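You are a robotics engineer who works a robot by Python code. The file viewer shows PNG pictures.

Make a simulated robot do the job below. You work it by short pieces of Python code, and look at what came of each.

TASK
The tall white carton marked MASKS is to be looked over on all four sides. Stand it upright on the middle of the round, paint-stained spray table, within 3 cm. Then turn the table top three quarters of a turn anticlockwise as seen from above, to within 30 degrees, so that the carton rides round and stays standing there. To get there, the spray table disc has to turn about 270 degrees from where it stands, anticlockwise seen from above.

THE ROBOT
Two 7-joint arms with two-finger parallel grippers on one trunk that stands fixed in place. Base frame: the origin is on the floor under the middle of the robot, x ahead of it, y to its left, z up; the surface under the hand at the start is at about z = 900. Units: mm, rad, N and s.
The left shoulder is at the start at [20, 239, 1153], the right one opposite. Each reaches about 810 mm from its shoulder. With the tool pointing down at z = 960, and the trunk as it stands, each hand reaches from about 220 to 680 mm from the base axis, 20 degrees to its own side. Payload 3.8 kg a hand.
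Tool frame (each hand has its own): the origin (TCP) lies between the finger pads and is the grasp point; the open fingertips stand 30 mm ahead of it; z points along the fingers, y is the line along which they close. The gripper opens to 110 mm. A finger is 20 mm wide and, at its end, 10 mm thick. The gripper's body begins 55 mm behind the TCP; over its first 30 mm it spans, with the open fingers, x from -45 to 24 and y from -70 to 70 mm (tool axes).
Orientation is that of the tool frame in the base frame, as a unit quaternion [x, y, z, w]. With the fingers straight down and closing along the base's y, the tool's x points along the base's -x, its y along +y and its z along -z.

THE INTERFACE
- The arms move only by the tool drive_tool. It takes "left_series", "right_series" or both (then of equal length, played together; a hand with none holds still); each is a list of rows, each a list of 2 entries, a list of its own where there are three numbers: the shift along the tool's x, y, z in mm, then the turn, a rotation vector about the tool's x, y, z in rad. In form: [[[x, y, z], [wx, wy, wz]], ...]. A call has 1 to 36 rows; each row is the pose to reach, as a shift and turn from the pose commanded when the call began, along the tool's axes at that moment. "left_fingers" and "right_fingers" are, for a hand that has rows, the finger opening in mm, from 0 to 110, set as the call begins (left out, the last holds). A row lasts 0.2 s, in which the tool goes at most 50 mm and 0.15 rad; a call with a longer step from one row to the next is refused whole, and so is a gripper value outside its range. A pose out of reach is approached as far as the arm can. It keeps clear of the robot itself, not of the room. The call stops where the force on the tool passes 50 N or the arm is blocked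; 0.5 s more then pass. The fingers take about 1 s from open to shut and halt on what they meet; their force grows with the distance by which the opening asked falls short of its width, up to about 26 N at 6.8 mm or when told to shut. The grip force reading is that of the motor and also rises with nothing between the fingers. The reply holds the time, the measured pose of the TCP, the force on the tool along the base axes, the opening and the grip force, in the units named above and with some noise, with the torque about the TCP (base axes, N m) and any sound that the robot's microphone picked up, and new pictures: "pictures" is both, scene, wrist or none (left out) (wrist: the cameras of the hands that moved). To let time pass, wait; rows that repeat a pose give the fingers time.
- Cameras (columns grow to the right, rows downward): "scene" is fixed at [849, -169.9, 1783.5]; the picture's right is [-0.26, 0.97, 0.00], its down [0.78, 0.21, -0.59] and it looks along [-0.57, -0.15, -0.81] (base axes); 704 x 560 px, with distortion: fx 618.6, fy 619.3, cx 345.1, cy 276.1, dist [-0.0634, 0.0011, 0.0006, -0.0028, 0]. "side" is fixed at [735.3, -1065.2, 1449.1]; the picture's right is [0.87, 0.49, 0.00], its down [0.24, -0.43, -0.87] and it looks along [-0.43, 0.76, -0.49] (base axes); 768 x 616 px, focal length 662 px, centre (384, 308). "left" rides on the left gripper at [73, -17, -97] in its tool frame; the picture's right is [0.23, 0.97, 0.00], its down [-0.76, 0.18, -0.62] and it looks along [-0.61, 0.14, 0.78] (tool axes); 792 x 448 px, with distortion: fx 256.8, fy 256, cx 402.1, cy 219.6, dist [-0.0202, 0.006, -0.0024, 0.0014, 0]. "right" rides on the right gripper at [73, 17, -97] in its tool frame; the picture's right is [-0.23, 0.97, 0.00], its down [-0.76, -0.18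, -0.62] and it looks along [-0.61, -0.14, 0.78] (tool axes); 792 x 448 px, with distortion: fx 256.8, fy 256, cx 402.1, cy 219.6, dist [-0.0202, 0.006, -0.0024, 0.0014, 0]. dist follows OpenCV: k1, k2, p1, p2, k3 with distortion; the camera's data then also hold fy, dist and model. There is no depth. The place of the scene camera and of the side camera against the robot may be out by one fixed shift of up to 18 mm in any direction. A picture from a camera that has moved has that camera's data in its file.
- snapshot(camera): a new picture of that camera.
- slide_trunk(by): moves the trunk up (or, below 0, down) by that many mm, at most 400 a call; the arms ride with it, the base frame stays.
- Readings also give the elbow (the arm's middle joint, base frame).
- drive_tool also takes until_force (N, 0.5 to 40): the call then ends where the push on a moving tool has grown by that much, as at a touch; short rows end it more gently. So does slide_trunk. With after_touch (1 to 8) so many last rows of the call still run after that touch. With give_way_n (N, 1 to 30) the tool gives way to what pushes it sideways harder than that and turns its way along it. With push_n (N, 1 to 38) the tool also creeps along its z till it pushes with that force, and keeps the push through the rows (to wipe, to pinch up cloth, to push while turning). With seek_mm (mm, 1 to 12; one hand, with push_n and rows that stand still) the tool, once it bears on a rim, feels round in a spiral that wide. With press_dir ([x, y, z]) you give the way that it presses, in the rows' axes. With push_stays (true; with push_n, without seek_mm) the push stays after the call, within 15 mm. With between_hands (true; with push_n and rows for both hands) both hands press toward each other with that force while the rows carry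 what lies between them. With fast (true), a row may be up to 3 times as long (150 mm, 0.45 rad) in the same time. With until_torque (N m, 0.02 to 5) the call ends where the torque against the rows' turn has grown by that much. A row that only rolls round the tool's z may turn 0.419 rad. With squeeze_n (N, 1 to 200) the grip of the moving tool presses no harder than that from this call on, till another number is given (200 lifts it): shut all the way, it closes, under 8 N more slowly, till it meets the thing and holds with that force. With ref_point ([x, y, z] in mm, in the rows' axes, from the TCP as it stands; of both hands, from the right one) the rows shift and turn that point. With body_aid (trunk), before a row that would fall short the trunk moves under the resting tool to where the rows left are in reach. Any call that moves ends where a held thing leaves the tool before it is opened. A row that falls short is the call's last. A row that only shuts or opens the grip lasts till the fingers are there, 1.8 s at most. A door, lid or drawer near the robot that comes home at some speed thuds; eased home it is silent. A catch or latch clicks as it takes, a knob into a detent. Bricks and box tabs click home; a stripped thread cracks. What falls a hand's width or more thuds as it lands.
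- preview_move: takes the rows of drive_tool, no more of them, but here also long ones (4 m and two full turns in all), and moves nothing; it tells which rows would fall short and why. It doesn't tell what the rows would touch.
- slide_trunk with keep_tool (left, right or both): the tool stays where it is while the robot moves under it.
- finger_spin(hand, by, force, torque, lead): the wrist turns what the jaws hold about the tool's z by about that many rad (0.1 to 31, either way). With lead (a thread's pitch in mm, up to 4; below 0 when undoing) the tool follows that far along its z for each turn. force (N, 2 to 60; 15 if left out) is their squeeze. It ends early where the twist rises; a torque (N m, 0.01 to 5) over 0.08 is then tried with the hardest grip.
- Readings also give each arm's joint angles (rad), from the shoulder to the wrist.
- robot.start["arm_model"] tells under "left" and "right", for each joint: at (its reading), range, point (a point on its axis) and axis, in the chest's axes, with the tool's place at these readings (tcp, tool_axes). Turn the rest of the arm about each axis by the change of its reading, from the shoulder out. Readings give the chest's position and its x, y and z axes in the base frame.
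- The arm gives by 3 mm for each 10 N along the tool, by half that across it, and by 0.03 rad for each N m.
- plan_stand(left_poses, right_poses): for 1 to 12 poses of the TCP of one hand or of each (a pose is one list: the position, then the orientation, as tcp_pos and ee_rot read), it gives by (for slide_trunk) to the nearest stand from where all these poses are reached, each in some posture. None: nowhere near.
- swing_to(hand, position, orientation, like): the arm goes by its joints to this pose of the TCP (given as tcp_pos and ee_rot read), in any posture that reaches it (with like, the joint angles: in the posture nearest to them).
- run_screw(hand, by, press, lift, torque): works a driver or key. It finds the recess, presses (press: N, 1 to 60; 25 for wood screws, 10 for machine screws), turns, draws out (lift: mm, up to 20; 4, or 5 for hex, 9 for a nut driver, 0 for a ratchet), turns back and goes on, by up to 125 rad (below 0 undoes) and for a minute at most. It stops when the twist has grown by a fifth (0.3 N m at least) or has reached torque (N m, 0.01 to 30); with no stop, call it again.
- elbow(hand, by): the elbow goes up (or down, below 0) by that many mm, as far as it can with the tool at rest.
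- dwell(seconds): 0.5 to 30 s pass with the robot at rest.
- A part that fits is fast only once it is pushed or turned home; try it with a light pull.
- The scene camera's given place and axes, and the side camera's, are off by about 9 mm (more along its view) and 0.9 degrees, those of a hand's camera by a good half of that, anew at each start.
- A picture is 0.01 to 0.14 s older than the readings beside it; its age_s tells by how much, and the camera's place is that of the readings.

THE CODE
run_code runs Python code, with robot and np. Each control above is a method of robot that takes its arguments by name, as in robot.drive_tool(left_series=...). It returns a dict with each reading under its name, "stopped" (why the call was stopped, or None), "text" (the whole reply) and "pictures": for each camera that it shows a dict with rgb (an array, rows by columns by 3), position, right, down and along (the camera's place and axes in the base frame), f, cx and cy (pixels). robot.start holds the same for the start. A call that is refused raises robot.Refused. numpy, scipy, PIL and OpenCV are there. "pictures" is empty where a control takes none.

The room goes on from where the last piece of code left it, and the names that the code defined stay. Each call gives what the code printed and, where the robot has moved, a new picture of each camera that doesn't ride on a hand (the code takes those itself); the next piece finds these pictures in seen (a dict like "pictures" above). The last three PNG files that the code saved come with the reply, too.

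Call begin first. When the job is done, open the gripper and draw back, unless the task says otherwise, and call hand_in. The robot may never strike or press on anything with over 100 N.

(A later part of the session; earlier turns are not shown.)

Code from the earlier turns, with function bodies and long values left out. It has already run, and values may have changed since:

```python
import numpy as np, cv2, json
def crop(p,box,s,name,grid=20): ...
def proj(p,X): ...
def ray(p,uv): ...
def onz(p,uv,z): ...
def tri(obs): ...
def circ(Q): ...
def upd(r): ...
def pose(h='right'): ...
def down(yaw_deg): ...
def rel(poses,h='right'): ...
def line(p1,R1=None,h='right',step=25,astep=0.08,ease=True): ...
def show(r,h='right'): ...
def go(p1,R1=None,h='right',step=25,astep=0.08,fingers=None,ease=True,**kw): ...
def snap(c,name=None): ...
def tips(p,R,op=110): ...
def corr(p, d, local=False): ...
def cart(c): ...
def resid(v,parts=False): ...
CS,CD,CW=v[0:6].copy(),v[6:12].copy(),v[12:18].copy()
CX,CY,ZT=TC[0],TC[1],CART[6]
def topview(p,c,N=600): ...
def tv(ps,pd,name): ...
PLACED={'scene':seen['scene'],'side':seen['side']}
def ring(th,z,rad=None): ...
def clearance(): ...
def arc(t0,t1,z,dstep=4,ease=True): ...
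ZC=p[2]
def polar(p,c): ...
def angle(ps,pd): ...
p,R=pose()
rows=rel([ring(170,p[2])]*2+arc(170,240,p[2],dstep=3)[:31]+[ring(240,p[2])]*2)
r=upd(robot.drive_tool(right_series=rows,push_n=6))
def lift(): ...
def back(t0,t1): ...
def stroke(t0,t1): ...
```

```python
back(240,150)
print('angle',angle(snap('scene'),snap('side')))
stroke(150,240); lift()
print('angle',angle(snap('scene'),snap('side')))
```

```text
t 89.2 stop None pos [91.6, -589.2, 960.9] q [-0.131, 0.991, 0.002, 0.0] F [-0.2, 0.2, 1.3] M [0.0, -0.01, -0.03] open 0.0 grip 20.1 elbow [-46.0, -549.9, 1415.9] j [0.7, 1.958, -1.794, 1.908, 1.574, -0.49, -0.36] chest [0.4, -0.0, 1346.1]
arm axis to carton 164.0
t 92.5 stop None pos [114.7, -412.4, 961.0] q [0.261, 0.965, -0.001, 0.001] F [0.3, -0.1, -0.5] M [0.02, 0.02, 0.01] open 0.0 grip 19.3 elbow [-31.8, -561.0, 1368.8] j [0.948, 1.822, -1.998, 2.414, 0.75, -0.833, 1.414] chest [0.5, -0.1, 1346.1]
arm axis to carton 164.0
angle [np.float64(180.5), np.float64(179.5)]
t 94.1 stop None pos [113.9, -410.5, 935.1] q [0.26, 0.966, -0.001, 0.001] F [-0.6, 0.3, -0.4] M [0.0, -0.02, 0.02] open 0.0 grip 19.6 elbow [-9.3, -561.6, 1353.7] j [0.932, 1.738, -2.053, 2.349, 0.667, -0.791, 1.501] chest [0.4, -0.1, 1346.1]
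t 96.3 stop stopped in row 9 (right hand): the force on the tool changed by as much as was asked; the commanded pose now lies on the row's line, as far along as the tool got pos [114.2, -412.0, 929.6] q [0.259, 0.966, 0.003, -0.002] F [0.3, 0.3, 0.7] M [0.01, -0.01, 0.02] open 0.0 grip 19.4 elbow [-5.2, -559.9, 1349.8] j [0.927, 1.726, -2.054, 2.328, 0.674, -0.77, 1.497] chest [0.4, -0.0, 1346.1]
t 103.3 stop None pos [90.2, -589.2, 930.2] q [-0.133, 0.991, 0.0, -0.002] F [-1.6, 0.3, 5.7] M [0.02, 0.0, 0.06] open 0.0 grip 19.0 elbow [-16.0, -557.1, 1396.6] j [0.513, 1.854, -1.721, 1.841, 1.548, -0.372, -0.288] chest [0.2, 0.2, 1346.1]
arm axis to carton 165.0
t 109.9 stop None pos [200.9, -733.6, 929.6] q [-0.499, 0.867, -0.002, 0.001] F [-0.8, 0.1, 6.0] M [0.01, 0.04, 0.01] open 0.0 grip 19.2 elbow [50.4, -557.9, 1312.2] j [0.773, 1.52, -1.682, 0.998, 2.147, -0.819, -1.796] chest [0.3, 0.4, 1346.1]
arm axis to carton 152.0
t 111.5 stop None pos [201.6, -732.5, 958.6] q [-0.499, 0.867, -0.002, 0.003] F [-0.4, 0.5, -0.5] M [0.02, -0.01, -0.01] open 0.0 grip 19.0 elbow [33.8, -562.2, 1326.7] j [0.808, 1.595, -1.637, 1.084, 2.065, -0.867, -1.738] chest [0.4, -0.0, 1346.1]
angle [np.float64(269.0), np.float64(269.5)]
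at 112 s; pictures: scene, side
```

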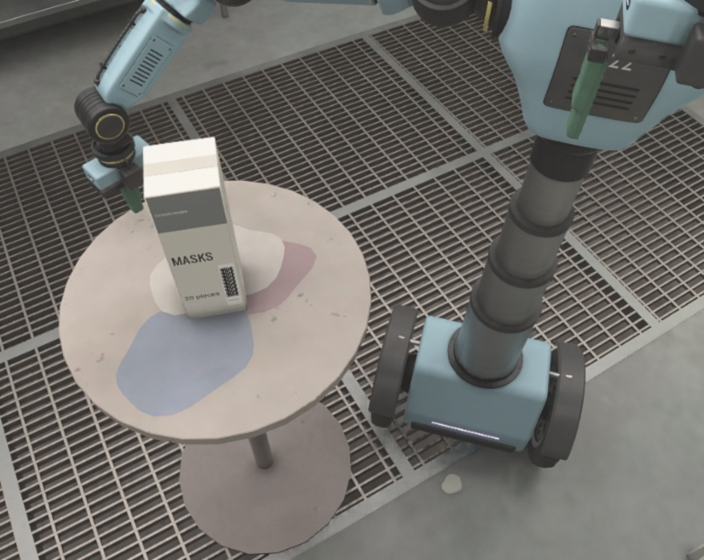

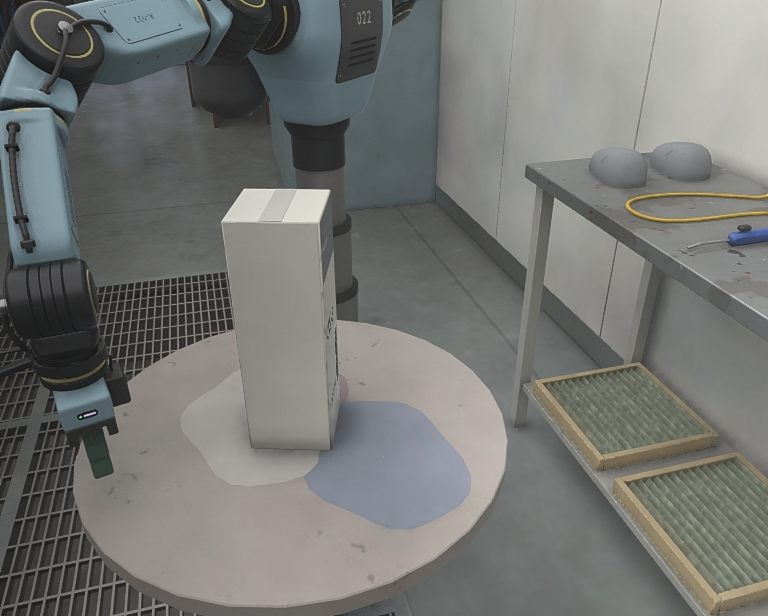

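```python
r=go(*ring(215,1080,rad=280),step=20); clearance()
r=go(*ring(205,1280,rad=300),step=25,fingers=110); clearance()
r=upd(robot.dwell(seconds=5)); show(r)
ps,pd=snap('scene'),snap('side')
print('angle',angle(ps,pd))
tv(ps,pd,'a.png')
```

```text
t 114.3 stop None pos [88.2, -689.5, 1080.2] q [-0.3, 0.954, 0.002, -0.002] F [0.2, 0.1, -0.5] M [0.02, 0.04, -0.04] open 0.0 grip 19.0 elbow [-83.5, -527.0, 1452.1] j [0.757, 2.136, -1.578, 1.66, 2.023, -0.866, -1.257] chest [0.3, 0.1, 1346.1]
arm axis to carton 210.0
t 117.0 stop None pos [45.1, -654.2, 1280.4] q [-0.217, 0.976, -0.003, 0.002] F [0.0, -0.2, 0.1] M [0.02, 0.0, 0.02] open 109.4 grip 0.0 elbow [-159.6, -441.7, 1525.2] j [0.829, 2.553, -1.237, 1.796, 2.14, -1.325, -1.161] chest [0.4, -0.0, 1346.3]
arm axis to carton 244.0
t 122.0 stop None pos [45.5, -654.4, 1280.4] q [-0.218, 0.976, -0.001, 0.002] F [0.1, 1.2, 0.1] M [-0.01, -0.02, 0.0] open 109.4 grip 0.1 elbow [-160.8, -442.2, 1524.3] j [0.827, 2.552, -1.237, 1.794, 2.14, -1.326, -1.162] chest [0.4, -0.1, 1346.3]
angle [np.float64(269.0), np.float64(269.5)]
at 122 s; pictures: scene, side, a.png
```

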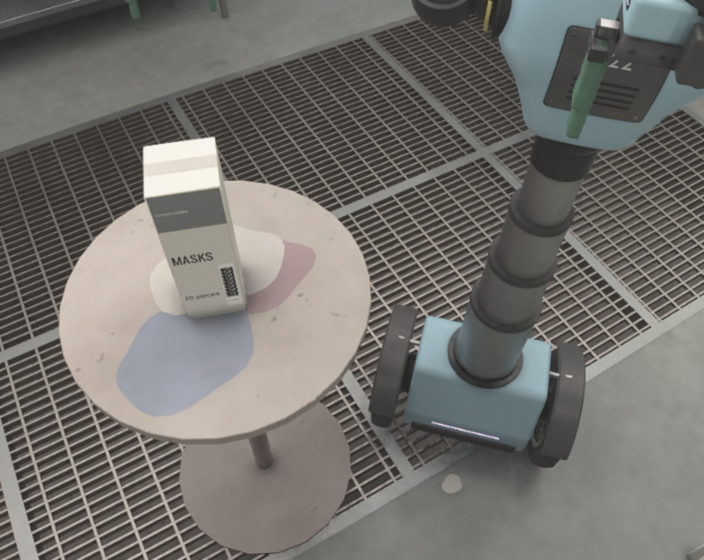

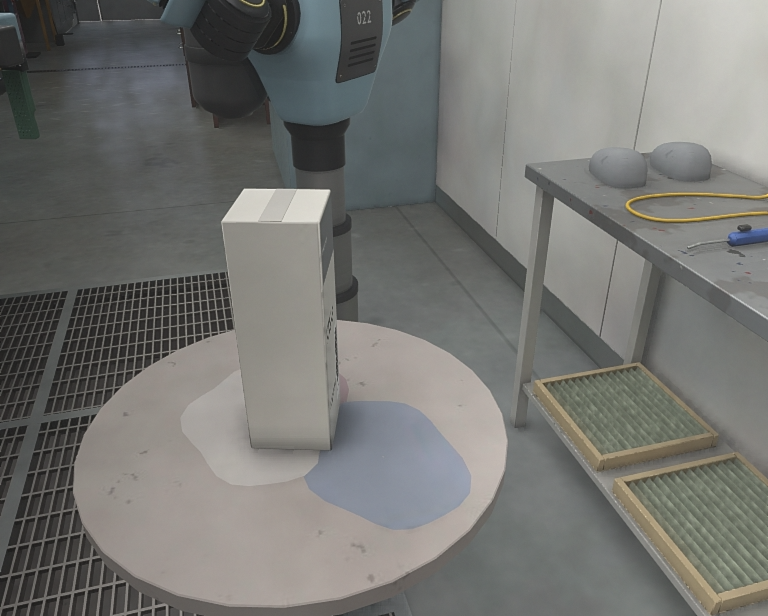

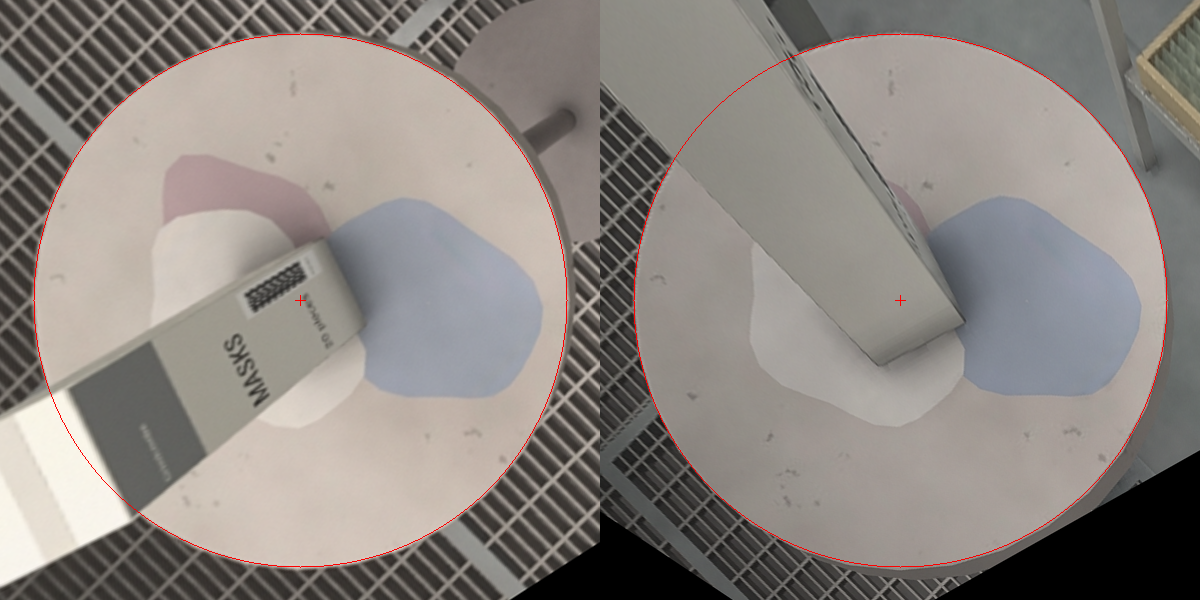

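Request:
hand_in()

```text
Handed in.
```

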